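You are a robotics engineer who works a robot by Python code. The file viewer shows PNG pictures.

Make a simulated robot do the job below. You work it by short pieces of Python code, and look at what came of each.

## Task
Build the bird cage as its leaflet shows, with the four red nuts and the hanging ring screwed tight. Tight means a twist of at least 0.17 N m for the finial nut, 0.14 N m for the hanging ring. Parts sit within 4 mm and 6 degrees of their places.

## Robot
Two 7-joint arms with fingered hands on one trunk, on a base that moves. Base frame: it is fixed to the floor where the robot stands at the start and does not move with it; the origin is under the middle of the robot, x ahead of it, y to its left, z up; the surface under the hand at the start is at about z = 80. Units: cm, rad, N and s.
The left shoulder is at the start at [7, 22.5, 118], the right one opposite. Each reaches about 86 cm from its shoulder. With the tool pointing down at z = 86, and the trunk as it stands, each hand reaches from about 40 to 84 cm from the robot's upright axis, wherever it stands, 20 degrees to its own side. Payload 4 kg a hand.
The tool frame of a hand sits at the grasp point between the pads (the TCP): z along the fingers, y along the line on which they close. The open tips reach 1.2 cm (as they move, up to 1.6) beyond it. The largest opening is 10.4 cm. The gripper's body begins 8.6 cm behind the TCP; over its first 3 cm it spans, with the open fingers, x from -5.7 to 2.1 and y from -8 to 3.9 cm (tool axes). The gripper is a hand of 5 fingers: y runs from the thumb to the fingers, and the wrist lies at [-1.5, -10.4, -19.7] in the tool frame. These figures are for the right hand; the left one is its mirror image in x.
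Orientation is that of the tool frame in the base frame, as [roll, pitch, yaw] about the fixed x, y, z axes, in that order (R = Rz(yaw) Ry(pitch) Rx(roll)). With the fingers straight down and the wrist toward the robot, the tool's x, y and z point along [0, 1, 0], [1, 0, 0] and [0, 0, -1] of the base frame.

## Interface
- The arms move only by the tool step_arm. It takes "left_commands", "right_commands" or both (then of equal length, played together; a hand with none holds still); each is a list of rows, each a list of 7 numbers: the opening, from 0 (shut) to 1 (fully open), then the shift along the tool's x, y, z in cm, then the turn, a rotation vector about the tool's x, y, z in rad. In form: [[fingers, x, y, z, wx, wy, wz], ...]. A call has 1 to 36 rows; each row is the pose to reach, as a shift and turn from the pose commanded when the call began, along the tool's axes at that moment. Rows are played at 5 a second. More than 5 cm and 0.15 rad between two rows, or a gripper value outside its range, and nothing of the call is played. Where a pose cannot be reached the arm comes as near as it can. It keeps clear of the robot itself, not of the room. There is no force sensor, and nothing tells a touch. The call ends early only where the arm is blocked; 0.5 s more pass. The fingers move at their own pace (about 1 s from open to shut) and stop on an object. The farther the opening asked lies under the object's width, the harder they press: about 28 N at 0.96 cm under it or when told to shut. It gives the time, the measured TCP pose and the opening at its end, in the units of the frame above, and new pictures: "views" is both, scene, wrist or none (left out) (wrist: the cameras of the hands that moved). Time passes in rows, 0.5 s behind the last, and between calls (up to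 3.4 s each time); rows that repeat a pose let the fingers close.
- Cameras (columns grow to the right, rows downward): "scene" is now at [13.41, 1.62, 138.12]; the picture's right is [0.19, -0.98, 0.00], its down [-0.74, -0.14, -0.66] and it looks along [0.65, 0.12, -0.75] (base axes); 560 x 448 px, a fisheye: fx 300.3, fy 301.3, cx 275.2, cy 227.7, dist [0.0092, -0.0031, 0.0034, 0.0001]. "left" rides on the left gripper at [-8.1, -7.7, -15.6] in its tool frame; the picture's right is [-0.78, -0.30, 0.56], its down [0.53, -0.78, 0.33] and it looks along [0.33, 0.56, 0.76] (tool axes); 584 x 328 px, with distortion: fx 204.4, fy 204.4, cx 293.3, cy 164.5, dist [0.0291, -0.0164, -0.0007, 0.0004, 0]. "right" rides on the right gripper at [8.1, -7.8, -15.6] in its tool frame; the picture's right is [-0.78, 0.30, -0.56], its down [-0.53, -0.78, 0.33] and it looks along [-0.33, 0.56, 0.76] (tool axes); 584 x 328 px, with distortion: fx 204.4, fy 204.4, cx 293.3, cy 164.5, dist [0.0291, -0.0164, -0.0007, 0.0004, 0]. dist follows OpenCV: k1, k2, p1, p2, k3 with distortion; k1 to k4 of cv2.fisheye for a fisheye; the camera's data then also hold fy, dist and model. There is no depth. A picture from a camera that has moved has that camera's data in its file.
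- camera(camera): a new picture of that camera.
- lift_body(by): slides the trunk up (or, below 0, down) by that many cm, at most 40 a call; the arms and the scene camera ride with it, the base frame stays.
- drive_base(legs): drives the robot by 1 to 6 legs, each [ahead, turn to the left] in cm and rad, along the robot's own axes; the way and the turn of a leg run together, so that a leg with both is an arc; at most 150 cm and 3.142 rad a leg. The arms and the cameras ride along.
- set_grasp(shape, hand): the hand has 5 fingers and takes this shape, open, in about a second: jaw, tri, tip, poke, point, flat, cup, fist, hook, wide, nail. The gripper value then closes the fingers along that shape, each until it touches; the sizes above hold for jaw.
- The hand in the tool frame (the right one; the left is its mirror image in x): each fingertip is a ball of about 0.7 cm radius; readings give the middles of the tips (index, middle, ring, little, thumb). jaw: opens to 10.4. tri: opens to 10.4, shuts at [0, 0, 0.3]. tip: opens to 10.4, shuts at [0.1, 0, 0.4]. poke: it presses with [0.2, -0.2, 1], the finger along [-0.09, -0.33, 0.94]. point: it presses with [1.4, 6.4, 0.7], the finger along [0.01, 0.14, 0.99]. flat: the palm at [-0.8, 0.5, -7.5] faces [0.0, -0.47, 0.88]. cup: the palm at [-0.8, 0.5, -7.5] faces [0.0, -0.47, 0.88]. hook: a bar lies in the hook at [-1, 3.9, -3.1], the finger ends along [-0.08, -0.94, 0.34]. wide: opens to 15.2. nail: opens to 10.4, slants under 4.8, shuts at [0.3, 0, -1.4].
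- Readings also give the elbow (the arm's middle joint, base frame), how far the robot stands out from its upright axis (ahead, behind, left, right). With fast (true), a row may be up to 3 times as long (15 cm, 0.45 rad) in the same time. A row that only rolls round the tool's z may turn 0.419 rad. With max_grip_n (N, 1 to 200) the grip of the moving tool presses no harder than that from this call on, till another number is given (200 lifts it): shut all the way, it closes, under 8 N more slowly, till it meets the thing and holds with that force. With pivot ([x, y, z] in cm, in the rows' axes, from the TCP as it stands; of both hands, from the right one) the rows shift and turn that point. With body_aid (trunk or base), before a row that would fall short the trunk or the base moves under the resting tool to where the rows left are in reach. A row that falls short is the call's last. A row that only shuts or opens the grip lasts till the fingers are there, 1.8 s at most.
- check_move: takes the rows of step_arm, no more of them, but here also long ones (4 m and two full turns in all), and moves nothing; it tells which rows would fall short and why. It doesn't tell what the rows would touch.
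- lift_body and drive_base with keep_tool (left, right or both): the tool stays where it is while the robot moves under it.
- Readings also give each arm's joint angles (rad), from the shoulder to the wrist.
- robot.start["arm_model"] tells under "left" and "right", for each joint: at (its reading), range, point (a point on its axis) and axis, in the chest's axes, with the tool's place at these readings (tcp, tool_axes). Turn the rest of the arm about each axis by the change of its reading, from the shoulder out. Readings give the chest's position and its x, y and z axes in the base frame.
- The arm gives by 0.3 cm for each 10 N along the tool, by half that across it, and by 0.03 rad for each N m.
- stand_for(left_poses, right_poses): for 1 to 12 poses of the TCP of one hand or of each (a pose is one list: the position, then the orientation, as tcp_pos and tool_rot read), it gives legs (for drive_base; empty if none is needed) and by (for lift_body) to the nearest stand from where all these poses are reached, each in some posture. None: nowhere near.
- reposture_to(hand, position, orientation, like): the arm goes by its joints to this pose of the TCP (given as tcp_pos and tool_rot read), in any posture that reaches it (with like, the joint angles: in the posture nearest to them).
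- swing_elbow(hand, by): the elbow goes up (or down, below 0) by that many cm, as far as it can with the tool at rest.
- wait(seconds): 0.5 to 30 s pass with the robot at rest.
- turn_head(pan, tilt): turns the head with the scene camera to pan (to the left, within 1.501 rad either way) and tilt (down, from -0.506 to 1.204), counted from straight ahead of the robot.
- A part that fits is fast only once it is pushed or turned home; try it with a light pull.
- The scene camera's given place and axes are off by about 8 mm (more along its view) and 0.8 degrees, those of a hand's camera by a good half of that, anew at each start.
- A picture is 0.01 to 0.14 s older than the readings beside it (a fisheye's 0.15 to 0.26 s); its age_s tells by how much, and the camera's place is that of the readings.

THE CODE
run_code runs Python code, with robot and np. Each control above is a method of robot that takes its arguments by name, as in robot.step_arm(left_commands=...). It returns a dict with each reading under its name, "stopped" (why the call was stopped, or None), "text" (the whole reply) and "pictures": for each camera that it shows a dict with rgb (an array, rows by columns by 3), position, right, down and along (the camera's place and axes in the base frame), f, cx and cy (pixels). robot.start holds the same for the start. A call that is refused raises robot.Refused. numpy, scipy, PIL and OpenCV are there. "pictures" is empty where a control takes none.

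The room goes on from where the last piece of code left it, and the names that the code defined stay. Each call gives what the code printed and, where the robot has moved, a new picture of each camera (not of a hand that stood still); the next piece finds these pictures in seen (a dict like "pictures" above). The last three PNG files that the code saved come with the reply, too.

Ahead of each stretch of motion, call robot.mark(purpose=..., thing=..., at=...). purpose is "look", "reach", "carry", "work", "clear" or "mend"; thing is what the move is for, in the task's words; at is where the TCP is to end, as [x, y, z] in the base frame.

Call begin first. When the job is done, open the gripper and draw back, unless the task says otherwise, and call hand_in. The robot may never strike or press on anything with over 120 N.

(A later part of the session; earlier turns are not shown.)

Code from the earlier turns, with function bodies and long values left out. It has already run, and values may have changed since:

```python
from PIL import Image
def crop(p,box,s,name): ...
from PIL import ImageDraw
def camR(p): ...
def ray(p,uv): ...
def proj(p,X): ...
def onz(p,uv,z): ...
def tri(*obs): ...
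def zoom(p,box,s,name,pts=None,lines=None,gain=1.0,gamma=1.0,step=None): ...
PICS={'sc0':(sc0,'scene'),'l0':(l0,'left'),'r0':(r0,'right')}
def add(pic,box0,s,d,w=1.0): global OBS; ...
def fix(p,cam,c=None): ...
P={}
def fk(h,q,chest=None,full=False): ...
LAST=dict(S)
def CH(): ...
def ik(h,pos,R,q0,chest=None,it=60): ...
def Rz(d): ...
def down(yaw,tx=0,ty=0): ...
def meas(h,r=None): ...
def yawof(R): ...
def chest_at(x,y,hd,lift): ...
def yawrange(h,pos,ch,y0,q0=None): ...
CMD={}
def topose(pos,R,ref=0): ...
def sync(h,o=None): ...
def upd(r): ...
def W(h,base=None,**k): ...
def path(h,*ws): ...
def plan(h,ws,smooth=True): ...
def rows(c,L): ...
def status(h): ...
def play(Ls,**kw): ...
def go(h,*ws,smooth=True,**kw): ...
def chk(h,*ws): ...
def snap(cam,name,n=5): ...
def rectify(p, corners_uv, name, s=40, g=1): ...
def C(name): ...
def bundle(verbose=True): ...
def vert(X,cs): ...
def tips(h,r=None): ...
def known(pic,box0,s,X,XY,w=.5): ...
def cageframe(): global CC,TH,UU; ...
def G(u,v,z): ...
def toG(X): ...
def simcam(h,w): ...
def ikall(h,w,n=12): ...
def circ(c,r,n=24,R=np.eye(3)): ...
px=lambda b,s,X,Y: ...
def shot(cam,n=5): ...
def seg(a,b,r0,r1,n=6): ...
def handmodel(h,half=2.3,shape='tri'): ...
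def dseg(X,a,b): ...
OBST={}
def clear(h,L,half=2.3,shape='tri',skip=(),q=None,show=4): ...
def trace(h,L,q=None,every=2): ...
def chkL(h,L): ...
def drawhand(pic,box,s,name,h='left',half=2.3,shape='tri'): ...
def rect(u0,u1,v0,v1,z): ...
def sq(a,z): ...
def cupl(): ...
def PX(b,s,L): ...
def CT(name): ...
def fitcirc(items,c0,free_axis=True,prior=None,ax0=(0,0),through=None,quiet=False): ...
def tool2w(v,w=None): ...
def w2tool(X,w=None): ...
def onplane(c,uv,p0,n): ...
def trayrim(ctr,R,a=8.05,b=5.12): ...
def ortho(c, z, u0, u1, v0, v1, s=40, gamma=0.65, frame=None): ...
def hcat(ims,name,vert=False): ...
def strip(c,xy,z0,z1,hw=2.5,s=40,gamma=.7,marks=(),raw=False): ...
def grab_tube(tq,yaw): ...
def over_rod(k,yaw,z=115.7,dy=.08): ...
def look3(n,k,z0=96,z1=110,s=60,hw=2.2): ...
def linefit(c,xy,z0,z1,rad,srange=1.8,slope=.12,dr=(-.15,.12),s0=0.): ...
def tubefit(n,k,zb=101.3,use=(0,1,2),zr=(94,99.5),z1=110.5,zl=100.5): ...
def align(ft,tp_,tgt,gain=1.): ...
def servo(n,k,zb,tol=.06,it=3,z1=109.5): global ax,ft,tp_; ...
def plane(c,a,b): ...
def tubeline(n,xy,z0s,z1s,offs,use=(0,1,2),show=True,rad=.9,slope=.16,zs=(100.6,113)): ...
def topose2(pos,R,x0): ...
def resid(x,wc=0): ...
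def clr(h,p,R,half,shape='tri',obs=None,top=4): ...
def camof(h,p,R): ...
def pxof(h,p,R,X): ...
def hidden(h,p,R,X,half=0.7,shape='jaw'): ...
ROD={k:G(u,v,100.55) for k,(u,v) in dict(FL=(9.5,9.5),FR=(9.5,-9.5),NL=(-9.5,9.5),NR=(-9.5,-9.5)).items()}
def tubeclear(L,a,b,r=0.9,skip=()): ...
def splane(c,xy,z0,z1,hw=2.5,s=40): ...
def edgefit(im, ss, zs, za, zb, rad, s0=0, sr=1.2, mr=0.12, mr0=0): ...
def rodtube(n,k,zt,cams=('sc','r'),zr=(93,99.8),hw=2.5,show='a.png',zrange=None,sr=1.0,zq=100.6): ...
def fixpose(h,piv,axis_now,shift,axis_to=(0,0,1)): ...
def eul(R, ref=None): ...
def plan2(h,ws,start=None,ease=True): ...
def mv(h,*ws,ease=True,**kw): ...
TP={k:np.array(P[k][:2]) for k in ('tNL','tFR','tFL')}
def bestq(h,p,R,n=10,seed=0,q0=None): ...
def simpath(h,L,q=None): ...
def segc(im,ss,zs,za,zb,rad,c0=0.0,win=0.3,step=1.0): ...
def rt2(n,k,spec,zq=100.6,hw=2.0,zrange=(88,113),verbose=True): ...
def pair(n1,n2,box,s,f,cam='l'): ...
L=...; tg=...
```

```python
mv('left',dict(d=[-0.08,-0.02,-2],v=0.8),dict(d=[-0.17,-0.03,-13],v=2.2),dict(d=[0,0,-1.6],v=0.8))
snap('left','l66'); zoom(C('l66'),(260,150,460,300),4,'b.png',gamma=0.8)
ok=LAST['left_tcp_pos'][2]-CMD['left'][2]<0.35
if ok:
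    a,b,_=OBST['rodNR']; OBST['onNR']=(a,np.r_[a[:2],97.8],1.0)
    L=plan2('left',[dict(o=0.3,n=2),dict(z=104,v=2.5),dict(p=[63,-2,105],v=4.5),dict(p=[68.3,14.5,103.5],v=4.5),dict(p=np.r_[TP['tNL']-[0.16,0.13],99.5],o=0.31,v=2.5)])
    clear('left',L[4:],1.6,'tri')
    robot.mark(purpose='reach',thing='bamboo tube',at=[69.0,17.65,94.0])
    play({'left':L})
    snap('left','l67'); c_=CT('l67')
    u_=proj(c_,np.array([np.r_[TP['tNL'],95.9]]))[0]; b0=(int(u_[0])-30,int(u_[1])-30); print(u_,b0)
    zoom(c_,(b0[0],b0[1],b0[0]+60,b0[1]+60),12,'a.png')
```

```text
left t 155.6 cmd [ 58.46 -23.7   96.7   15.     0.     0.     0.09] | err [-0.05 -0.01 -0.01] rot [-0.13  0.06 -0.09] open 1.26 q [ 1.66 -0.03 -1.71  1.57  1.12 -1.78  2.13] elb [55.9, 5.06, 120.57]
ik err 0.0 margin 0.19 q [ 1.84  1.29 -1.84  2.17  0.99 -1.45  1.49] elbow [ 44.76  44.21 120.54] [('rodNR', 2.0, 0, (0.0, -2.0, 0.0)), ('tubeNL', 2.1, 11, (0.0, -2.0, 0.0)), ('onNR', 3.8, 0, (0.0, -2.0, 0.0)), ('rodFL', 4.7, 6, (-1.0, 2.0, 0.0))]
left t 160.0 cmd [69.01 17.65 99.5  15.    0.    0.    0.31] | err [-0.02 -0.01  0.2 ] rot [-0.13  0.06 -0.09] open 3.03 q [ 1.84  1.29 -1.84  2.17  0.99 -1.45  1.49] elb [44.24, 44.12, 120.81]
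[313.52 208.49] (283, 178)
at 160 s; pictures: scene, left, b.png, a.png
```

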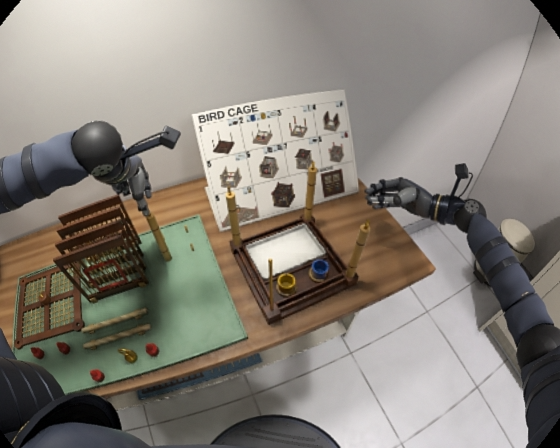

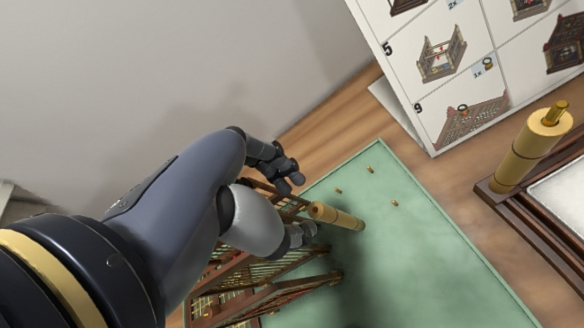

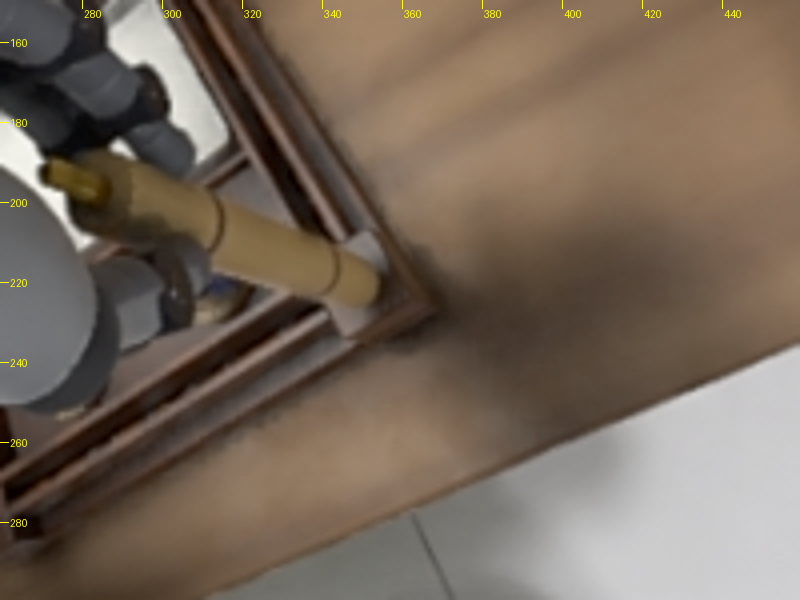

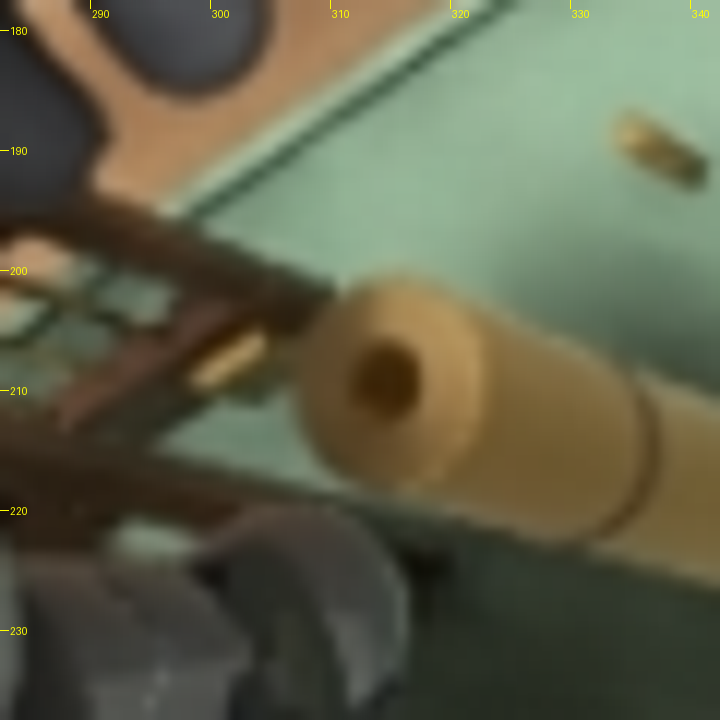

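```python
tq=onz(CT('l67'),px(b0,12,385,380),95.9); print(tq)
R=down(15); pg=tq-R[:,1]*0.1; pg[2]=94.2
print(clr('left',pg,R,1.5,obs={k:v for k,v in OBST.items() if k!='tubeNL'}))
mv('left',dict(p=pg+[0,0,3],v=1.5),dict(p=pg,o=0.26,v=1.5),dict(o=0.085),max_grip_n=10,ease=False)
print(LAST['left_fingertips'])
if 1.1<LAST['left_opening']<1.7:
    del OBST['tubeNL']
    tg=np.r_[ROD['NL'][:2]-R[:2,1]*0.1+[0.05,0.1],115.1]
    L=plan2('left',[dict(d=[0,0,3],v=1.2),dict(p=[65,11,108],v=3.2),dict(p=[58,2,115.5],v=3.5),dict(p=[53.8,-4,115.8],v=3),dict(p=tg,v=1.0)])
    tubeclear(L,[0,0,-1.9],[0,0.1,13.45]); clear('left',L,1.3,'tri')
    print(len(L),robot.check_move(left_commands=rows(CMD['left'],L))['text'])
```

```text
[69.07 17.66 95.9 ]
[(0.85, 'w3', [4.6, 3.0, -4.5]), (1.8, 'w2', [4.4, 1.2, -5.0]), (3.81, 'w1', [4.1, -0.7, -5.6]), (3.94, 'w4', [4.6, 3.0, -4.5])]
left t 162.5 cmd [68.98 17.64 94.2  15.    0.    0.    0.09] | err [-0.02 -0.1   0.16] rot [-0.13  0.06 -0.09] open 1.22 q [ 1.72  1.28 -1.89  2.17  0.85 -1.36  1.57] elb [44.76, 44.3, 119.33]
[[-0.88, 1.26, 0.35], [0.94, 1.27, 0.34], [2.49, -0.68, -6.13], [3.54, -0.8, -6.62], [-0.02, -1.24, 0.26]]
[('rodNL', (-0.2, 15)), ('w2', (4.7, 0)), ('w3', (5.8, 0)), ('w1', (6.0, 0)), ('w4', (8.8, 0))]
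ik err 0.0 margin 0.14 q [ 2.37  0.43 -1.75  2.15  1.74 -1.72  2.16] elbow [ 49.57  22.49 140.14] [('w3', 1.7, 0, (5.0, 3.0, -4.0)), ('w2', 2.7, 0, (4.0, 1.0, -5.0)), ('w4', 4.3, 0, (5.0, 3.0, -4.0)), ('w1', 4.5, 0, (0.0, -3.0, -3.0))]
16 every row is in reach
left fingertips at the last pose, as now bent (base frame): [[53.6, -6.4, 114.8], [53.3, -4.6, 114.8], [50.9, -3.6, 121.3], [50.5, -2.6, 121.9], [51.1, -6.2, 114.9]]
at 162 s; pictures: scene, left
```

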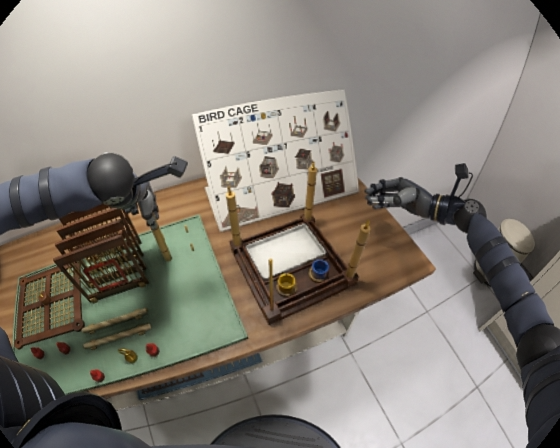

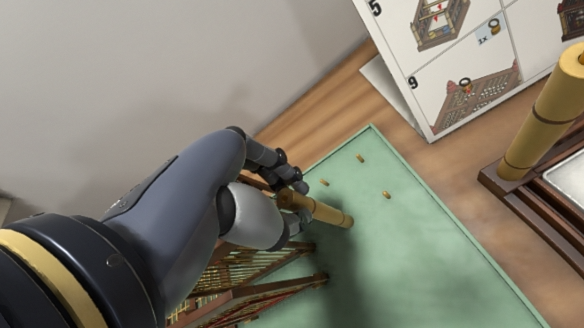

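```python
robot.mark(purpose='carry',thing='bamboo tube',at=list(map(float,tg)))
play({'left':L+[L[-1]]})
snap('scene','sc68');snap('left','l68')
_=rodtube(68,'NL',(103,110),cams=('sc','l'),zr=(88,97),zrange=(86,113),show='b.png')
off,lean=rt2(68,'NL',{'sc':((89,99),(102,110),1),'l':((88,97),(101,109),1)})
print(LAST['left_fingertips'])
```

```text
left t 166.3 cmd [ 52.28  -5.87 115.1   15.     0.     0.     0.09] | err [ 0.08 -0.11  0.1 ] rot [-0.13  0.06 -0.09] open 1.21 q [ 2.33  0.44 -1.71  2.14  1.73 -1.76  2.15] elb [50.08, 22.68, 139.17]
sc dir 176.0 rod [0.02 0.01 0.28] tube [-0.03  0.02  0.8 ] off -0.228 lean 0.92 rodlean 0.62
l dir -118.0 rod [0.03 0.04 0.28] tube [0.24 0.02 0.86] off -0.209 lean 0.91 rodlean 2.32
offset at tip [-0.11  0.24] lean deg [ 0.52 -0.96]
sc az 176 off 0.032 lean 0.40 
   rod [-0.12 -0.13 -0.13 -0.03 -0.03 -0.03 -0.07  0.02  0.03 -0.03] r [0.12 0.13 0.13 0.02 0.02 0.04 0.12 0.19 0.21 0.28] 
   tube [-0.07 -0.08 -0.08 -0.14 -0.08 -0.04 -0.09  0.03] r [0.91 0.92 0.9  0.99 0.82 0.96 0.84 1.  ]
l az -118 off 0.362 lean -0.28 
   rod [-0.05 -0.08 -0.06 -0.09 -0.05 -0.06 -0.04 -0.05 -0.06] r [0.26 0.27 0.28 0.27 0.29 0.3  0.28 0.28 0.26] 
   tube [0.13 0.29 0.29 0.31 0.3  0.33 0.27 0.27] r [1.07 0.93 0.9  0.9  0.99 0.97 0.9  0.91]
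offset at tip [ 0.38 -0.06] resid [ 0. -0.] lean deg [-0.51 -0.37]
[[-0.88, 1.19, 0.31], [0.86, 1.27, 0.28], [2.5, -0.54, -6.54], [3.74, -0.45, -6.99], [0.04, -1.18, 0.38]]
at 166 s; pictures: scene, left, b.png, a.png
```

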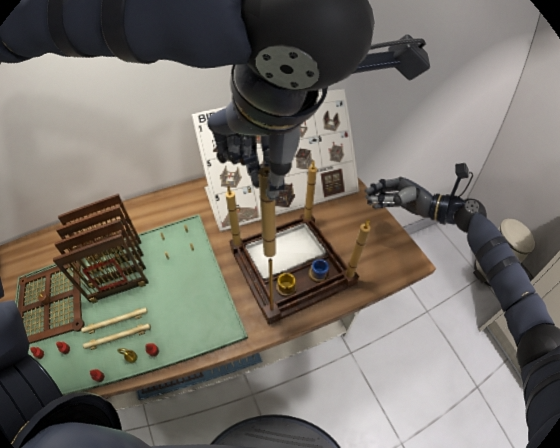

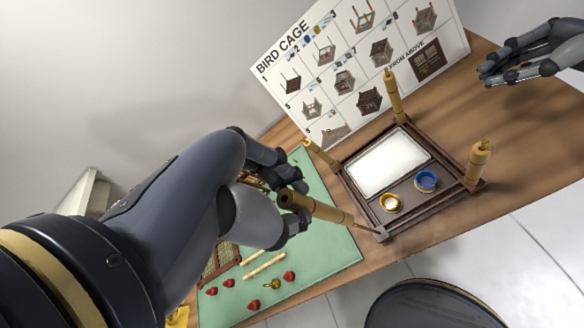

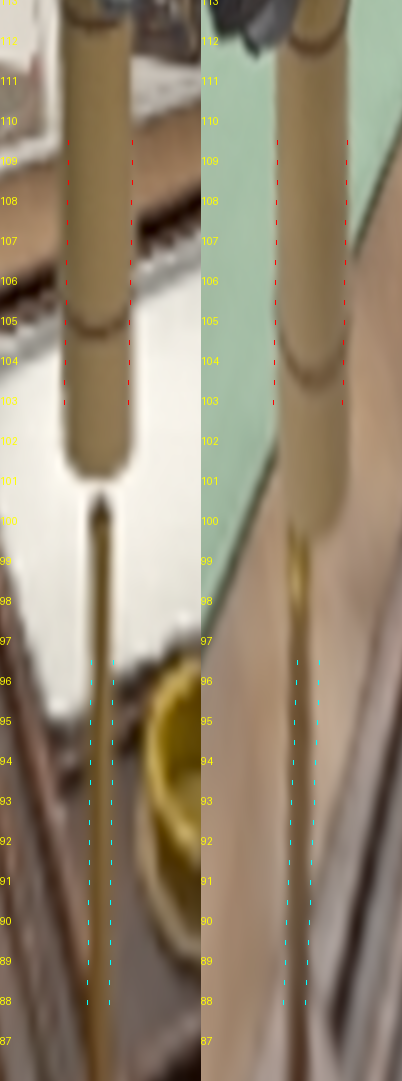

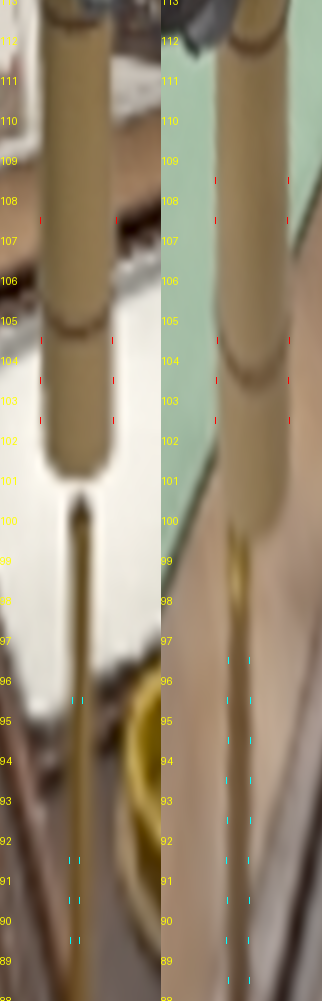

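```python
mv('left',dict(d=[-0.44,-0.07,-0.95],v=0.5),dict(n=1))
snap('scene','sc69');snap('left','l69')
off,lean=rt2(69,'NL',{'sc':((96.5,99.5),(101,110),1),'l':((88,97),(100,108),1)})
print(LAST['left_fingertips'])
```

```text
left t 167.6 cmd [ 51.84  -5.94 114.15  15.     0.     0.     0.09] | err [-0.05 -0.11  0.15] rot [-0.13  0.06 -0.09] open 1.21 q [ 2.32  0.43 -1.71  2.17  1.72 -1.75  2.19] elb [50.41, 22.13, 138.82]
sc az 176 off -0.095 lean 0.12 
   rod [ 0.05  0.06 -0.02] r [0.2 0.2 0.3] 
   tube [-0.01 -0.05 -0.05 -0.04 -0.12 -0.09 -0.04 -0.09 -0.01] r [0.91 0.95 0.94 0.94 1.   0.83 0.96 0.84 0.96]
l az -120 off -0.058 lean -0.62 
   rod [ 0.   -0.02  0.01 -0.04 -0.03 -0.02 -0.04 -0.04 -0.04] r [0.27 0.28 0.29 0.24 0.26 0.27 0.27 0.27 0.28] 
   tube [-0.23 -0.09 -0.11 -0.12 -0.15 -0.2  -0.15 -0.16] r [1.04 0.92 0.91 0.95 0.94 0.87 0.93 0.93]
offset at tip [-0.01  0.1 ] resid [0. 0.] lean deg [-0.75 -0.06]
[[-0.88, 1.19, 0.31], [0.86, 1.27, 0.28], [2.5, -0.54, -6.54], [3.74, -0.45, -6.99], [0.04, -1.18, 0.38]]
at 168 s; pictures: scene, left, a.png
```

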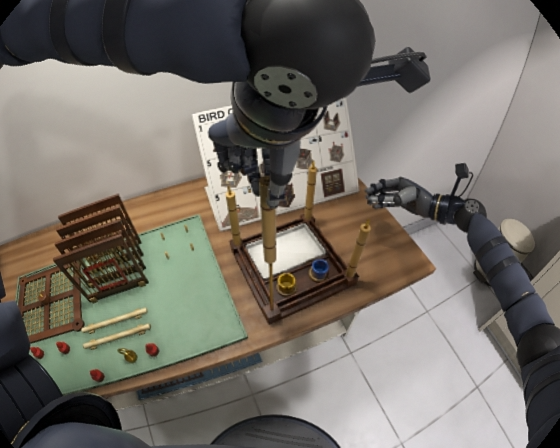

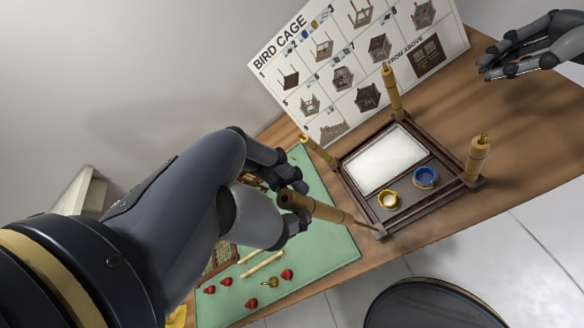

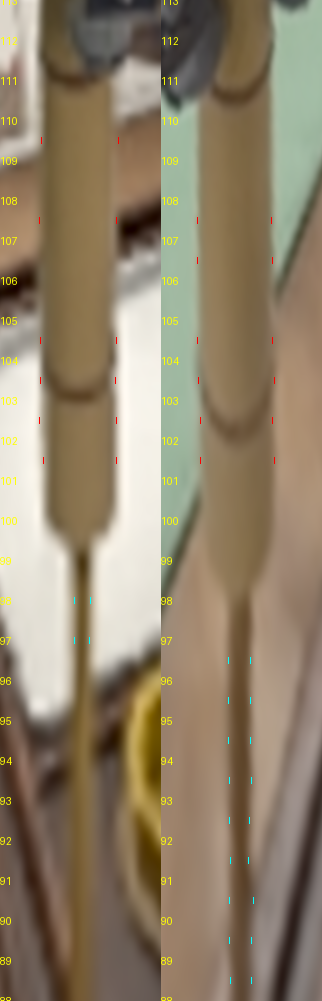

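```python
robot.mark(purpose='carry',thing='bamboo tube',at=[52.0,-6.0,96.9])
mv('left',dict(d=[0.02,-0.07,-0.03]),dict(d=[0,0,-0.8],v=0.3),ease=False)
snap('scene','sc70');snap('left','l70')
off,lean=rt2(70,'NL',{'sc':((96,98.2),(100.5,109.5),1),'l':((88,96),(99.5,107.5),1)})
pair(69,70,(265,175,385,240),8,'c.png')
```

```text
left t 169.0 cmd [ 51.86  -6.01 113.32  15.     0.     0.     0.09] | err [-0.06  0.04  0.31] rot [-0.13  0.06 -0.09] open 1.21 q [ 2.31  0.42 -1.72  2.18  1.71 -1.74  2.21] elb [50.57, 21.84, 138.58]
sc az 176 off -0.045 lean -0.07 
   rod [0.04 0.06] r [0.19 0.2 ] 
   tube [ 0.    0.01  0.01 -0.03 -0.01 -0.02  0.01  0.14 -0.01] r [0.91 0.89 0.91 0.94 0.92 0.94 0.9  1.01 0.93]
l az -120 off -0.084 lean -0.37 
   rod [-0.09 -0.07 -0.1  -0.1  -0.08 -0.1  -0.08 -0.07] r [0.27 0.28 0.26 0.24 0.27 0.26 0.27 0.28] 
   tube [-0.35 -0.17 -0.17 -0.19 -0.22 -0.27 -0.2  -0.2 ] r [1.1  0.93 0.9  0.99 0.92 0.86 0.93 0.93]
offset at tip [-0.07  0.05] resid [0. 0.] lean deg [-0.37  0.1 ]
at 169 s; pictures: scene, left, a.png, c.png
```

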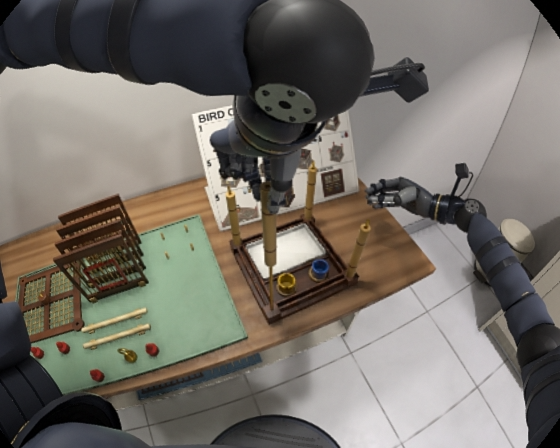

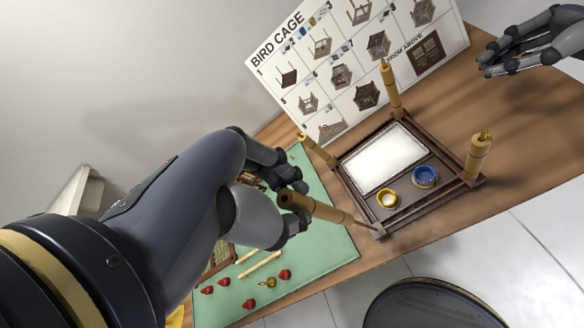

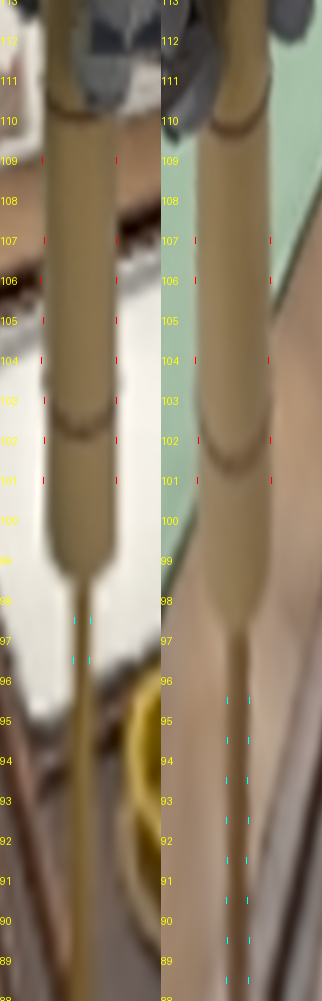

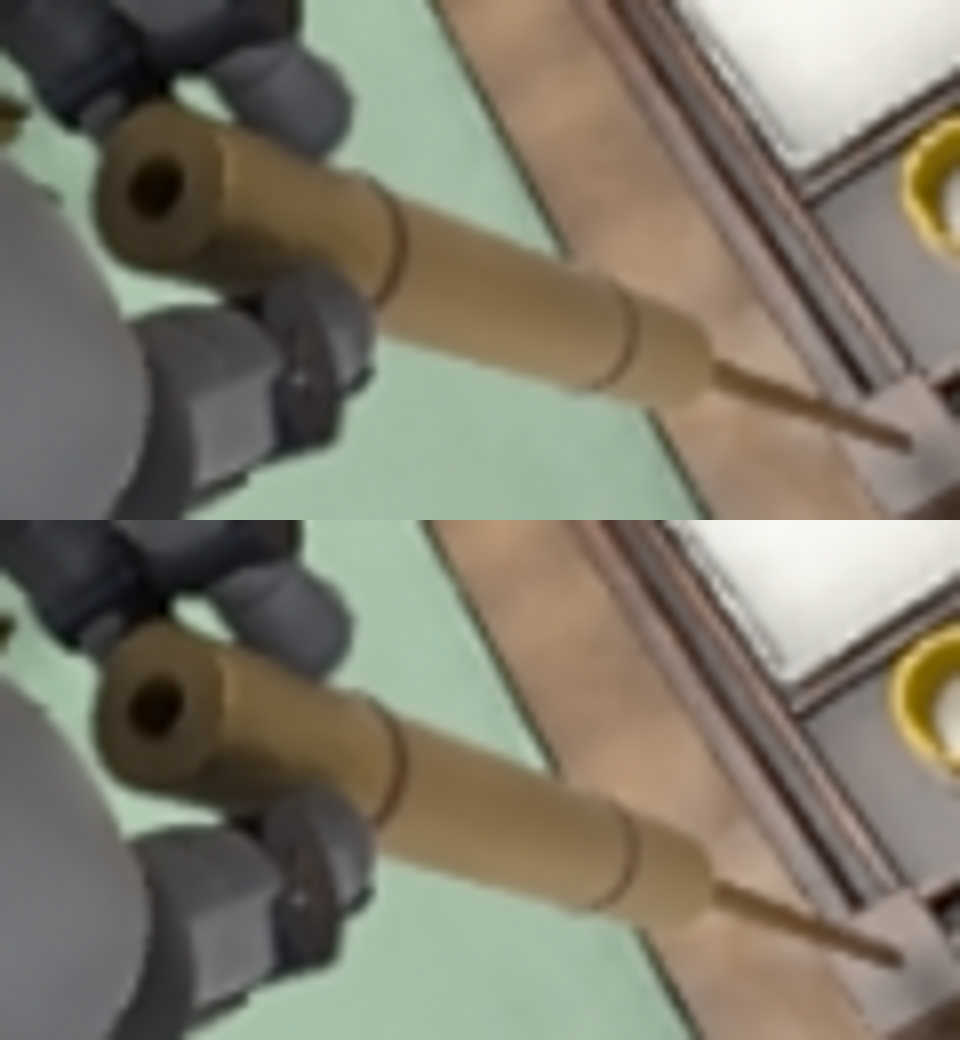

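```python
L=plan2('left',[dict(d=[0.05,0.0,-2],v=0.8),dict(d=[0.13,0.0,-12.9],v=2.2),dict(d=[0,0,-1.6],v=0.8)])
t=robot.check_move(left_commands=rows(CMD['left'],L))['text']; print(t)
if t.startswith('every row'):
    play({'left':L})
    snap('left','l71'); snap('scene','sc71'); zoom(C('l71'),(230,100,480,300),4,'b.png',gamma=0.8)
    zoom(C('sc71'),(0,180,200,400),5,'a.png',gamma=0.8)
a,b,_=OBST['rodNL']; OBST['onNL']=(a,np.r_[a[:2],97.8],1.0)
```

```text
every row is in reach
left fingertips at the last pose, as now bent (base frame): [[53.4, -6.5, 96.6], [53.0, -4.8, 96.6], [50.9, -3.7, 103.5], [50.6, -2.5, 103.9], [50.8, -6.3, 96.6]]
left t 171.7 cmd [52.04 -6.01 96.82 15.    0.    0.    0.09] | err [-0.1   0.05  0.06] rot [-0.13  0.06 -0.09] open 1.21 q [ 2.01  0.3  -2.02  2.31  1.31 -1.59  2.54] elb [55.46, 16.68, 131.36]
at 172 s; pictures: scene, left, b.png, a.png
```

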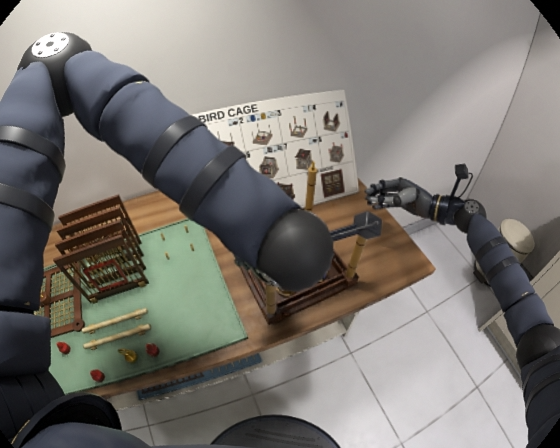

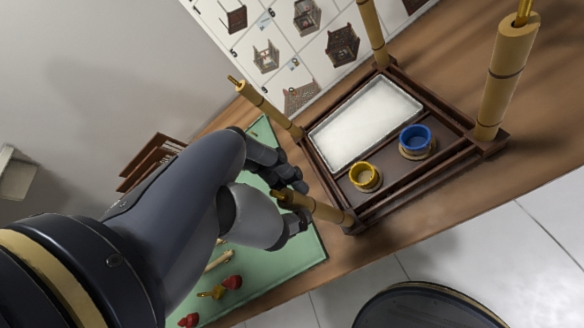

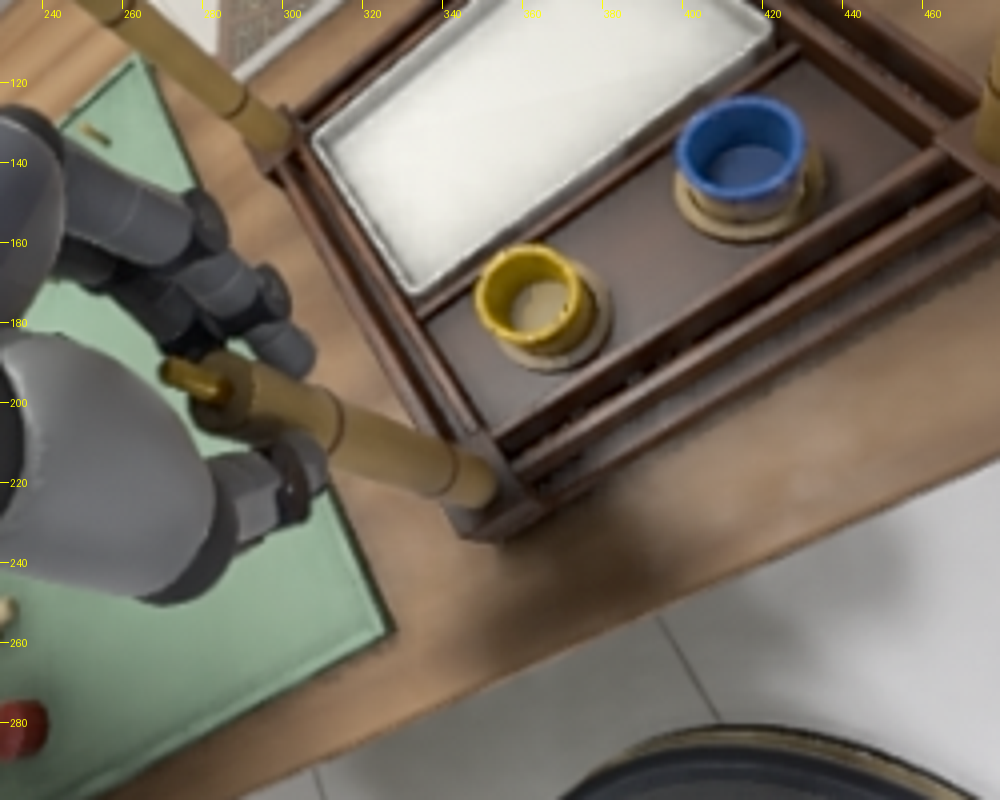

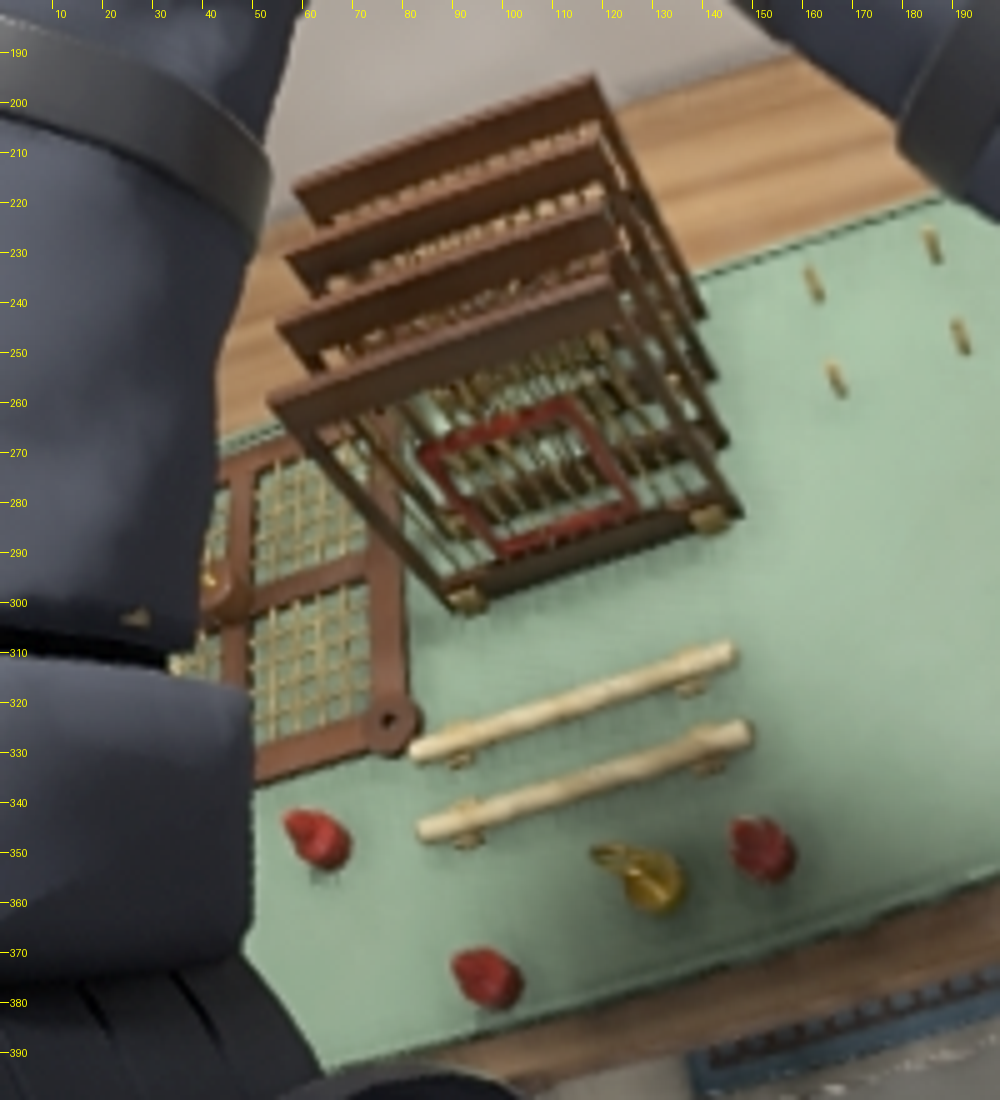

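```python
zoom(C('l62'),(180,230,380,328),5,'a.png',gamma=0.6)
zoom(C('l57'),(190,230,330,328),7,'b.png',gamma=0.6)
zoom(C('r45'),(60,220,220,328),6,'c.png',gamma=0.7)
print(list(PICS.keys()))
print({k:toG(v).round(2).tolist() for k,v in P.items() if k.startswith('w')})
```

```text
['sc0', 'l0', 'r0', 'sc1', 'r1', 'l2', 'r2', 'l3', 'l4', 'l5', 'l6', 'l7', 'sc7', 'r7', 'l8', 'r8', 'l9', 'r9', 'sc9', 'l10', 'r10', 'l11', 'r11', 'l12', 'r12', 'l13', 'r13', 'l14', 'sc14', 'l15', 'l16', 'r16', 'sc16', 'l17', 'l18', 'l19', 'r19', 'sc19', 'l20', 'l21', 'r21', 'l22', 'r22', 'sc22', 'l23', 'r23', 'l24', 'r24', 'sc24', 'l25', 'l26', 'r26', 'sc26', 'l27', 'r27', 'sc27', 'l28', 'r28', 'sc28', 'tmp', 'l29', 'r29', 'sc29', 'l30', 'r30', 'sc30', 'l31', 'r31', 'sc31', 'l32', 'r32', 'sc32', 'l33', 'r33', 'sc33', 'l34', 'r34', 'sc34', 'l35', 'r35', 'sc35', 'l36', 'r36', 'sc36', 'l37', 'r37', 'sc37', 'l38', 'r38', 'sc38', 'l39', 'r39', 'sc39', 'l40', 'r40', 'sc40', 'l41', 'r41', 'sc41', 'l42', 'r42', 'sc42', 'l43', 'r43', 'sc43', 'sc44', 'l44', 'r44', 'sc45', 'l45', 'r45', 'sc46', 'l46', 'r46', 'sc47', 'l47', 'r47', 'l48', 'r48', 'sc49', 'l49', 'r49', 'sc50', 'l50', 'r50', 'sc51', 'l51', 'r51', 'sc52', 'l52', 'r52', 'sc53', 'l53', 'r53', 'sc54', 'l54', 'r54', 'sc55', 'l55', 'l56', 'sc57', 'l57', 'r57', 'sc58', 'l58', 'r58', 'sc59', 'l59', 'r59', 'sc60', 'l60', 'r60', 'l61', 'l62', 'sc63', 'l63', 'sc64', 'l64', 'sc65', 'l65', 'l66', 'l67', 'sc68', 'l68', 'sc69', 'l69', 'sc70', 'l70', 'l71', 'sc71']
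{'w1L': [9.9, 48.45, 97.63], 'w1R': [9.87, 32.18, 97.36], 'w2L': [14.15, 48.07, 97.78], 'w2R': [14.34, 32.19, 97.26], 'w3R': [18.29, 32.11, 97.59], 'w4R': [22.4, 32.15, 97.59], 'w3L': [17.96, 47.91, 98.03], 'w4L': [22.62, 47.93, 97.8]}
at 172 s; pictures: a.png, b.png, c.png
```

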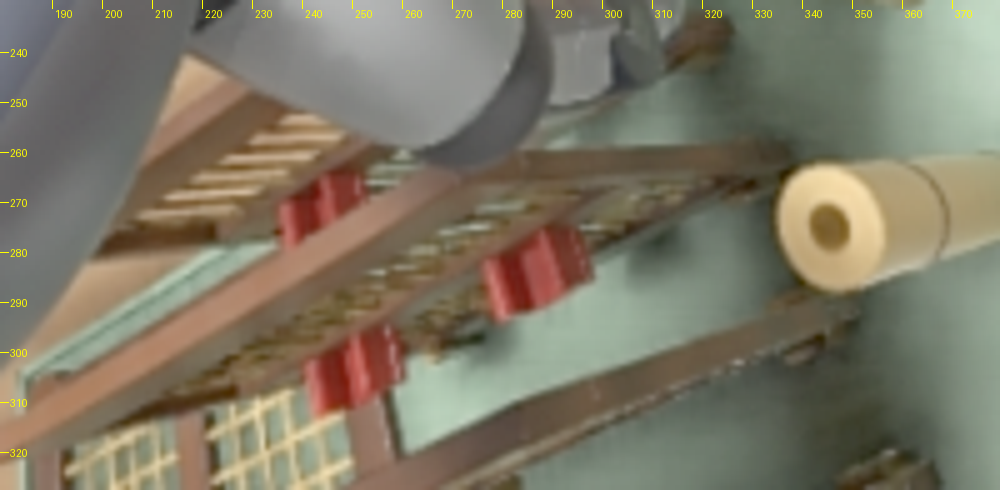

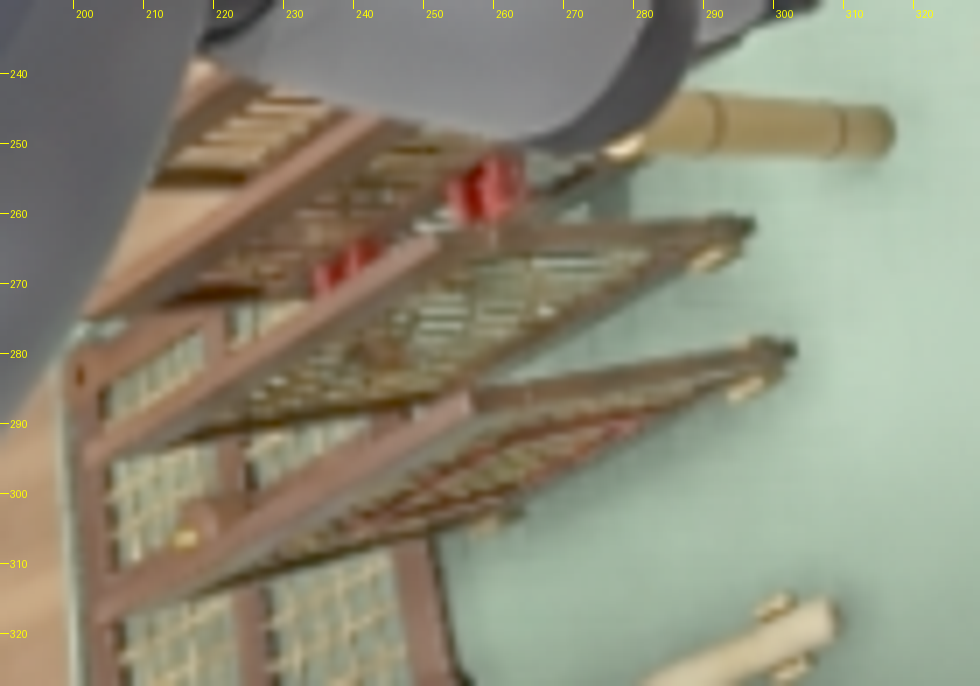

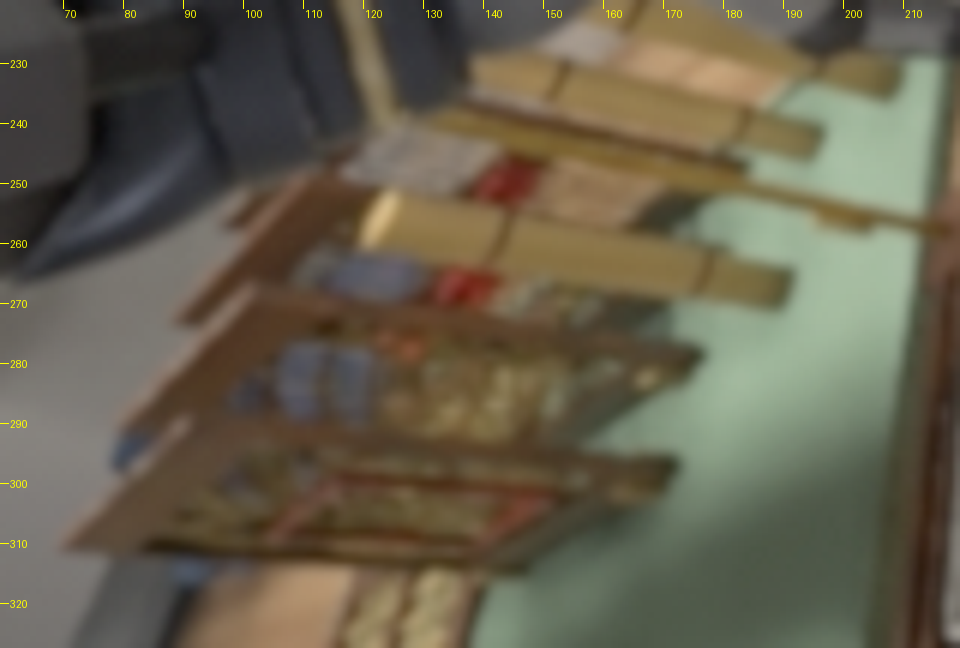

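```python
def draw(c,box,s,f,segs=(),pts=(),gamma=0.7):
    I=Image.fromarray((255*(c['rgb']/255.)**gamma).astype(np.uint8)).crop(box).resize((int((box[2]-box[0])*s),int((box[3]-box[1])*s)),Image.BICUBIC); D=ImageDraw.Draw(I)
    T=lambda X:(proj(c,np.atleast_2d(np.array(X,float)))+0.5-np.array(box[:2]))*s
    for sg in segs:
        a,b=np.array(sg[0],float),np.array(sg[1],float); q=T([a+(b-a)*t for t in np.linspace(0,1,25)])
        col=sg[2] if len(sg)>2 else 'cyan'
        for i in range(0,24,2): D.line([tuple(q[i]),tuple(q[i+1])],fill=col)
    for p in pts:
        q=T(p[0])[0]; D.ellipse([q[0]-2,q[1]-2,q[0]+2,q[1]+2],outline='cyan'); D.text((q[0]+4,q[1]-12),p[1],fill='cyan')
    I.save(f); return I
sg=[(P['w%dL'%i],P['w%dR'%i]) for i in (1,2,3,4)]+[(P['w%dR'%i],np.r_[P['w%dR'%i][:2],81]) for i in (1,2,3,4)]
pt=[(P['w%dR'%i],'w%d'%i) for i in (1,2,3,4)]
draw(C('l62'),(180,200,380,328),5,'a.png',sg,pt)
draw(C('l67'),(180,170,380,328),5,'b.png',sg,pt)
draw(C('l57'),(190,220,330,328),7,'c.png',sg,pt)
```

```text
at 172 s; pictures: a.png, b.png, c.png
```

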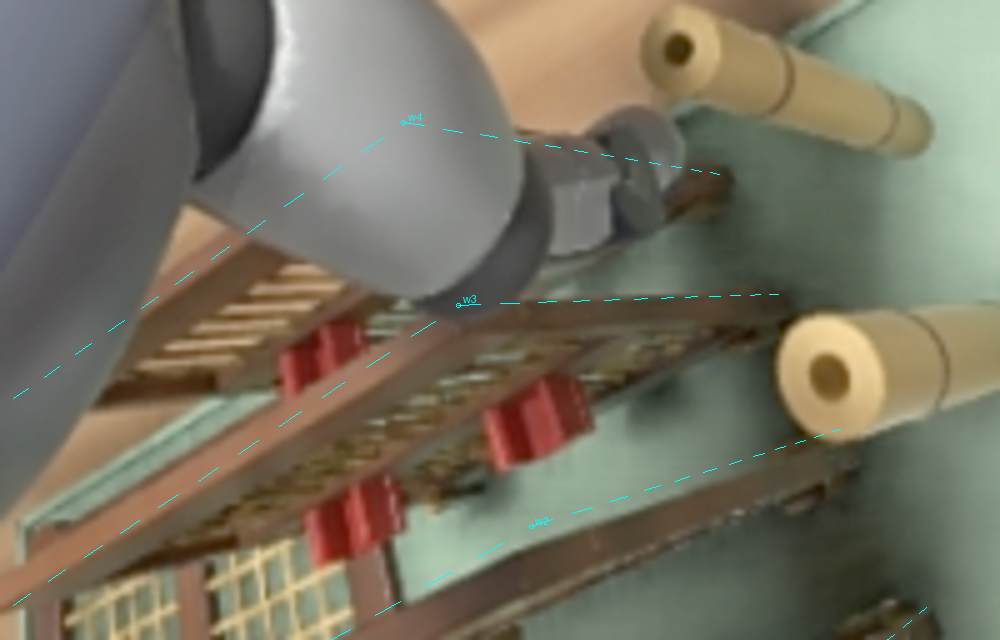

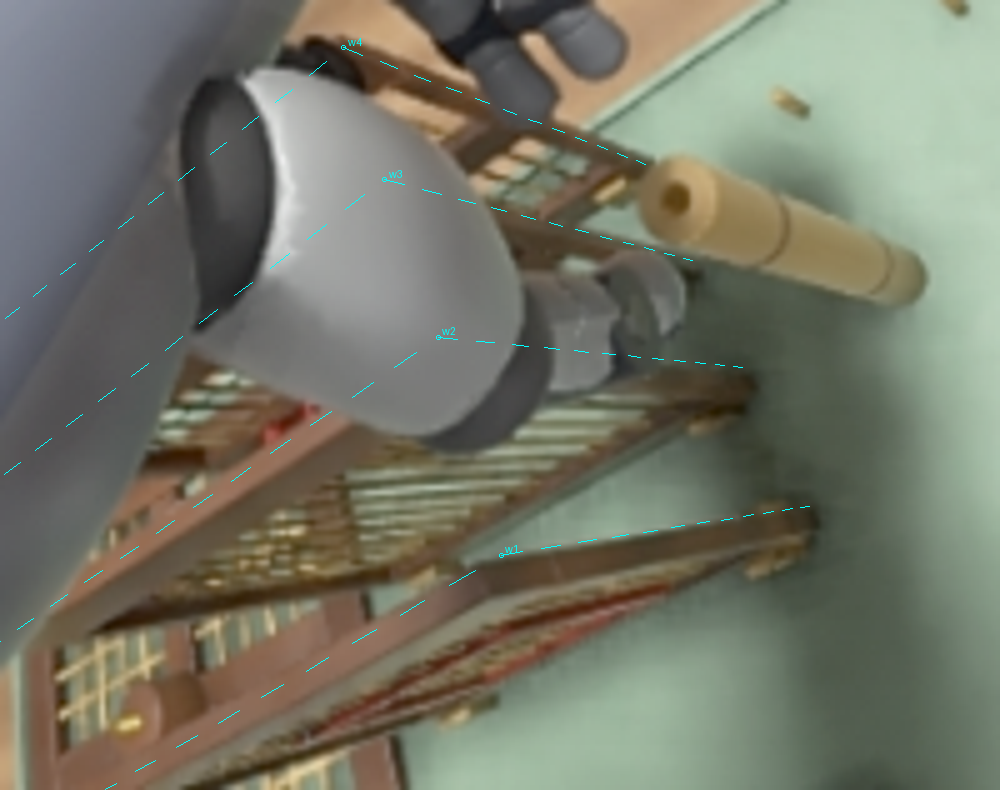

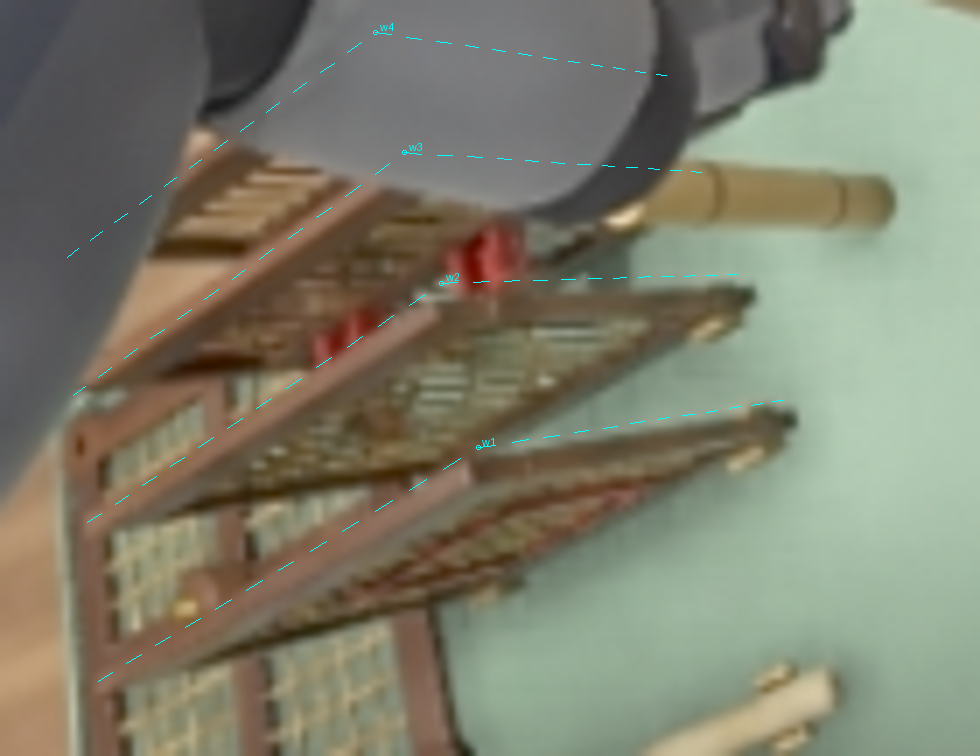

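```python
def show(h,p,R,n=8,q0=None,chest=None):
    o=bestq(h,np.array(p,float),R,n,q0=q0); o.sort(key=lambda x:-x[0]); s=set(); out=[]
    for m,q in o:
        key=tuple(np.sign(q[[2,4,5]]))
        if key not in s: s.add(key); out.append((round(float(m),2),q.round(2).tolist()))
    return out
for nm_,p,yaw in (('w4',G(22.4,40,96.3),TH),('w4hi',G(22.4,40,114),TH),('w3',G(18.2,40,96.3),TH-180),('w3 up',G(18.2,40,99),TH-180),('w3 hi',G(18.2,40,114),TH-180),('w4B',G(22.4,40,96.3),TH-180),
    ('left A',G(0,9.17,97),TH+90),('left A hi',G(0,9.17,101),TH+90),('left B',G(0,9.17,97),TH-90),('left B hi',G(0,9.17,115),TH-90),('right',G(0,-9.17,97),TH-90),('right hi',G(0,-9.17,117),TH-90),
    ('front',G(-9.17,0,97),TH),('front hi',G(-9.17,0,115),TH),('back',G(9.17,0,97),TH),('back hi',G(9.17,0,115),TH)):
    print(nm_,p.round(1),show('left',p,down(yaw)))
```

```text
w4 [72.2 33.5 96.3] [(0.56, [1.53, 1.6, -1.61, 1.95, 0.96, -1.18, 1.14])]
w4hi [ 72.2  33.5 114. ] [(0.38, [1.95, 1.49, -1.48, 1.84, 1.19, -1.63, 0.89])]
w3 [68.3 32.1 96.3] [(0.03, [1.64, 1.15, -1.77, 1.15, 2.05, -1.98, -2.45])]
w3 up [68.3 32.1 99. ] []
w3 hi [ 68.3  32.1 114. ] []
w4B [72.2 33.5 96.3] []
left A [61.4 -3.1 97. ] []
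left A hi [ 61.4  -3.1 101. ] []
left B [61.4 -3.1 97. ] [(0.42, [1.56, 1.01, -1.62, 2.09, 1.42, -0.89, 0.2])]
left B hi [ 61.4  -3.1 115. ] [(0.56, [1.92, 0.94, -1.47, 1.95, 1.82, -1.2, 0.15])]
right [ 67.5 -20.4  97. ] [(0.84, [1.52, 0.44, -1.55, 1.54, 1.4, -0.93, 0.21])]
right hi [ 67.5 -20.4 117. ] [(0.78, [1.86, 0.38, -1.44, 1.37, 1.72, -1.21, 0.12])]
front [ 55.8 -14.8  97. ] [(0.38, [1.91, 0.11, -1.94, 1.92, 1.35, -1.63, 2.43])]
front hi [ 55.8 -14.8 115. ] [(0.34, [2.34, 0.15, -1.84, 1.79, 1.75, -1.66, 2.12])]
back [73.1 -8.7 97. ] [(0.44, [1.71, 0.42, -1.81, 1.62, 1.07, -1.57, 1.88])]
back hi [ 73.1  -8.7 115. ] [(0.37, [2.1, 0.37, -1.83, 1.49, 1.42, -1.64, 1.67])]
at 172 s; pictures: none, as the robot has not moved
```

```python
def yawspan(h,p,y0,q0=None,step=10,tx=0,ty=0,mm=0.05):
    o=bestq(h,np.array(p,float),down(y0,tx,ty),5,q0=q0)
    if not o: return None
    qs=max(o,key=lambda x:x[0])[1]; lim=[]
    for sg in (-1,1):
        q=qs.copy(); y=y0
        while abs(y-y0)<300:
            qn,e,er,mg=ik(h,np.array(p,float),down(y+sg*step,tx,ty),q)
            if e>0.05 or er>0.01 or mg<mm or np.abs(qn-q).max()>0.6: break
            q=qn;y+=sg*step
        lim.append(y)
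    return lim
qn_=np.array([1.56,1.01,-1.62,2.09,1.42,-0.89,0.2])
for lf_ in (0,10,18,26):
    dz=np.array([0,0,lf_]); print('lift',lf_)
    print('  w3',yawspan('left',G(18.2,40,96.3)-dz,-40,qn_),'w3up',yawspan('left',G(18.2,40,99.3)-dz,-40,qn_),'w3hi',yawspan('left',G(18.2,40,114)-dz,-40,qn_),'w4',yawspan('left',G(22.4,40,96.3)-dz,-40,qn_),'Lslot',yawspan('left',G(0,9.17,97)-dz,-40,qn_),yawspan('left',G(0,9.17,115)-dz,-40,qn_))
    print('  rods',{k:yawspan('left',np.r_[ROD[k][:2],101]-dz,-40,qn_) for k in ROD},'ring',yawspan('left',G(0,0,104)-dz,-40,qn_))
    print('  low',{k:yawspan('left',np.array(p)-dz,-40,qn_) for k,p in dict(perch=(52,29,82),roof=(57,51,83),n1=(43.4,49,82),n3=(39.5,31,82),n4=(45.4,19,82),pin=G(0,0,91)).items()})
```

```text
lift 0
  w3 [-140, 80] w3up [-140, 70] w3hi [-100, 40] w4 [-130, 110] Lslot [-250, 70] [-170, 100]
  rods {'FL': [-170, 100], 'FR': [-120, 60], 'NL': [-270, 60], 'NR': [-180, 70]} ring [-180, 90]
  low {'perch': [-40, -40], 'roof': [-160, 0], 'n1': [-170, 0], 'n3': [-230, -20], 'n4': None, 'pin': [-210, 80]}
lift 10
  w3 [-190, 130] w3up [-190, 130] w3hi [-120, 60] w4 [-170, 140] Lslot [-250, 70] [-190, 90]
  rods {'FL': [-200, 100], 'FR': [-120, 60], 'NL': [-270, 40], 'NR': [-190, 70]} ring [-200, 90]
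  low {'perch': [-40, 130], 'roof': [-60, 0], 'n1': [-100, -10], 'n3': [-80, 70], 'n4': [-60, 110], 'pin': [-230, 80]}
lift 18
  w3 [-180, -30] w3up [-190, 130] w3hi [-150, 90] w4 [-160, 150] Lslot [-240, 70] [-250, 70]
  rods {'FL': [-220, 100], 'FR': [-110, 50], 'NL': [-270, 40], 'NR': [-180, 70]} ring [-230, 80]
  low {'perch': [-40, 150], 'roof': [-80, 20], 'n1': [-270, 40], 'n3': [-70, 150], 'n4': [-300, 130], 'pin': [-180, 70]}
lift 26
  w3 [-170, -40] w3up [-180, -40] w3hi [-190, 130] w4 [-100, -30] Lslot [-240, 80] [-250, 70]
  rods {'FL': [-200, 100], 'FR': [-90, 40], 'NL': [-270, 60], 'NR': [-160, 50]} ring [-220, 90]
  low {'perch': [-290, 230], 'roof': [-40, 150], 'n1': [-270, 40], 'n3': [-90, 260], 'n4': [-300, 150], 'pin': [-140, 80]}
at 172 s; pictures: none, as the robot has not moved
```

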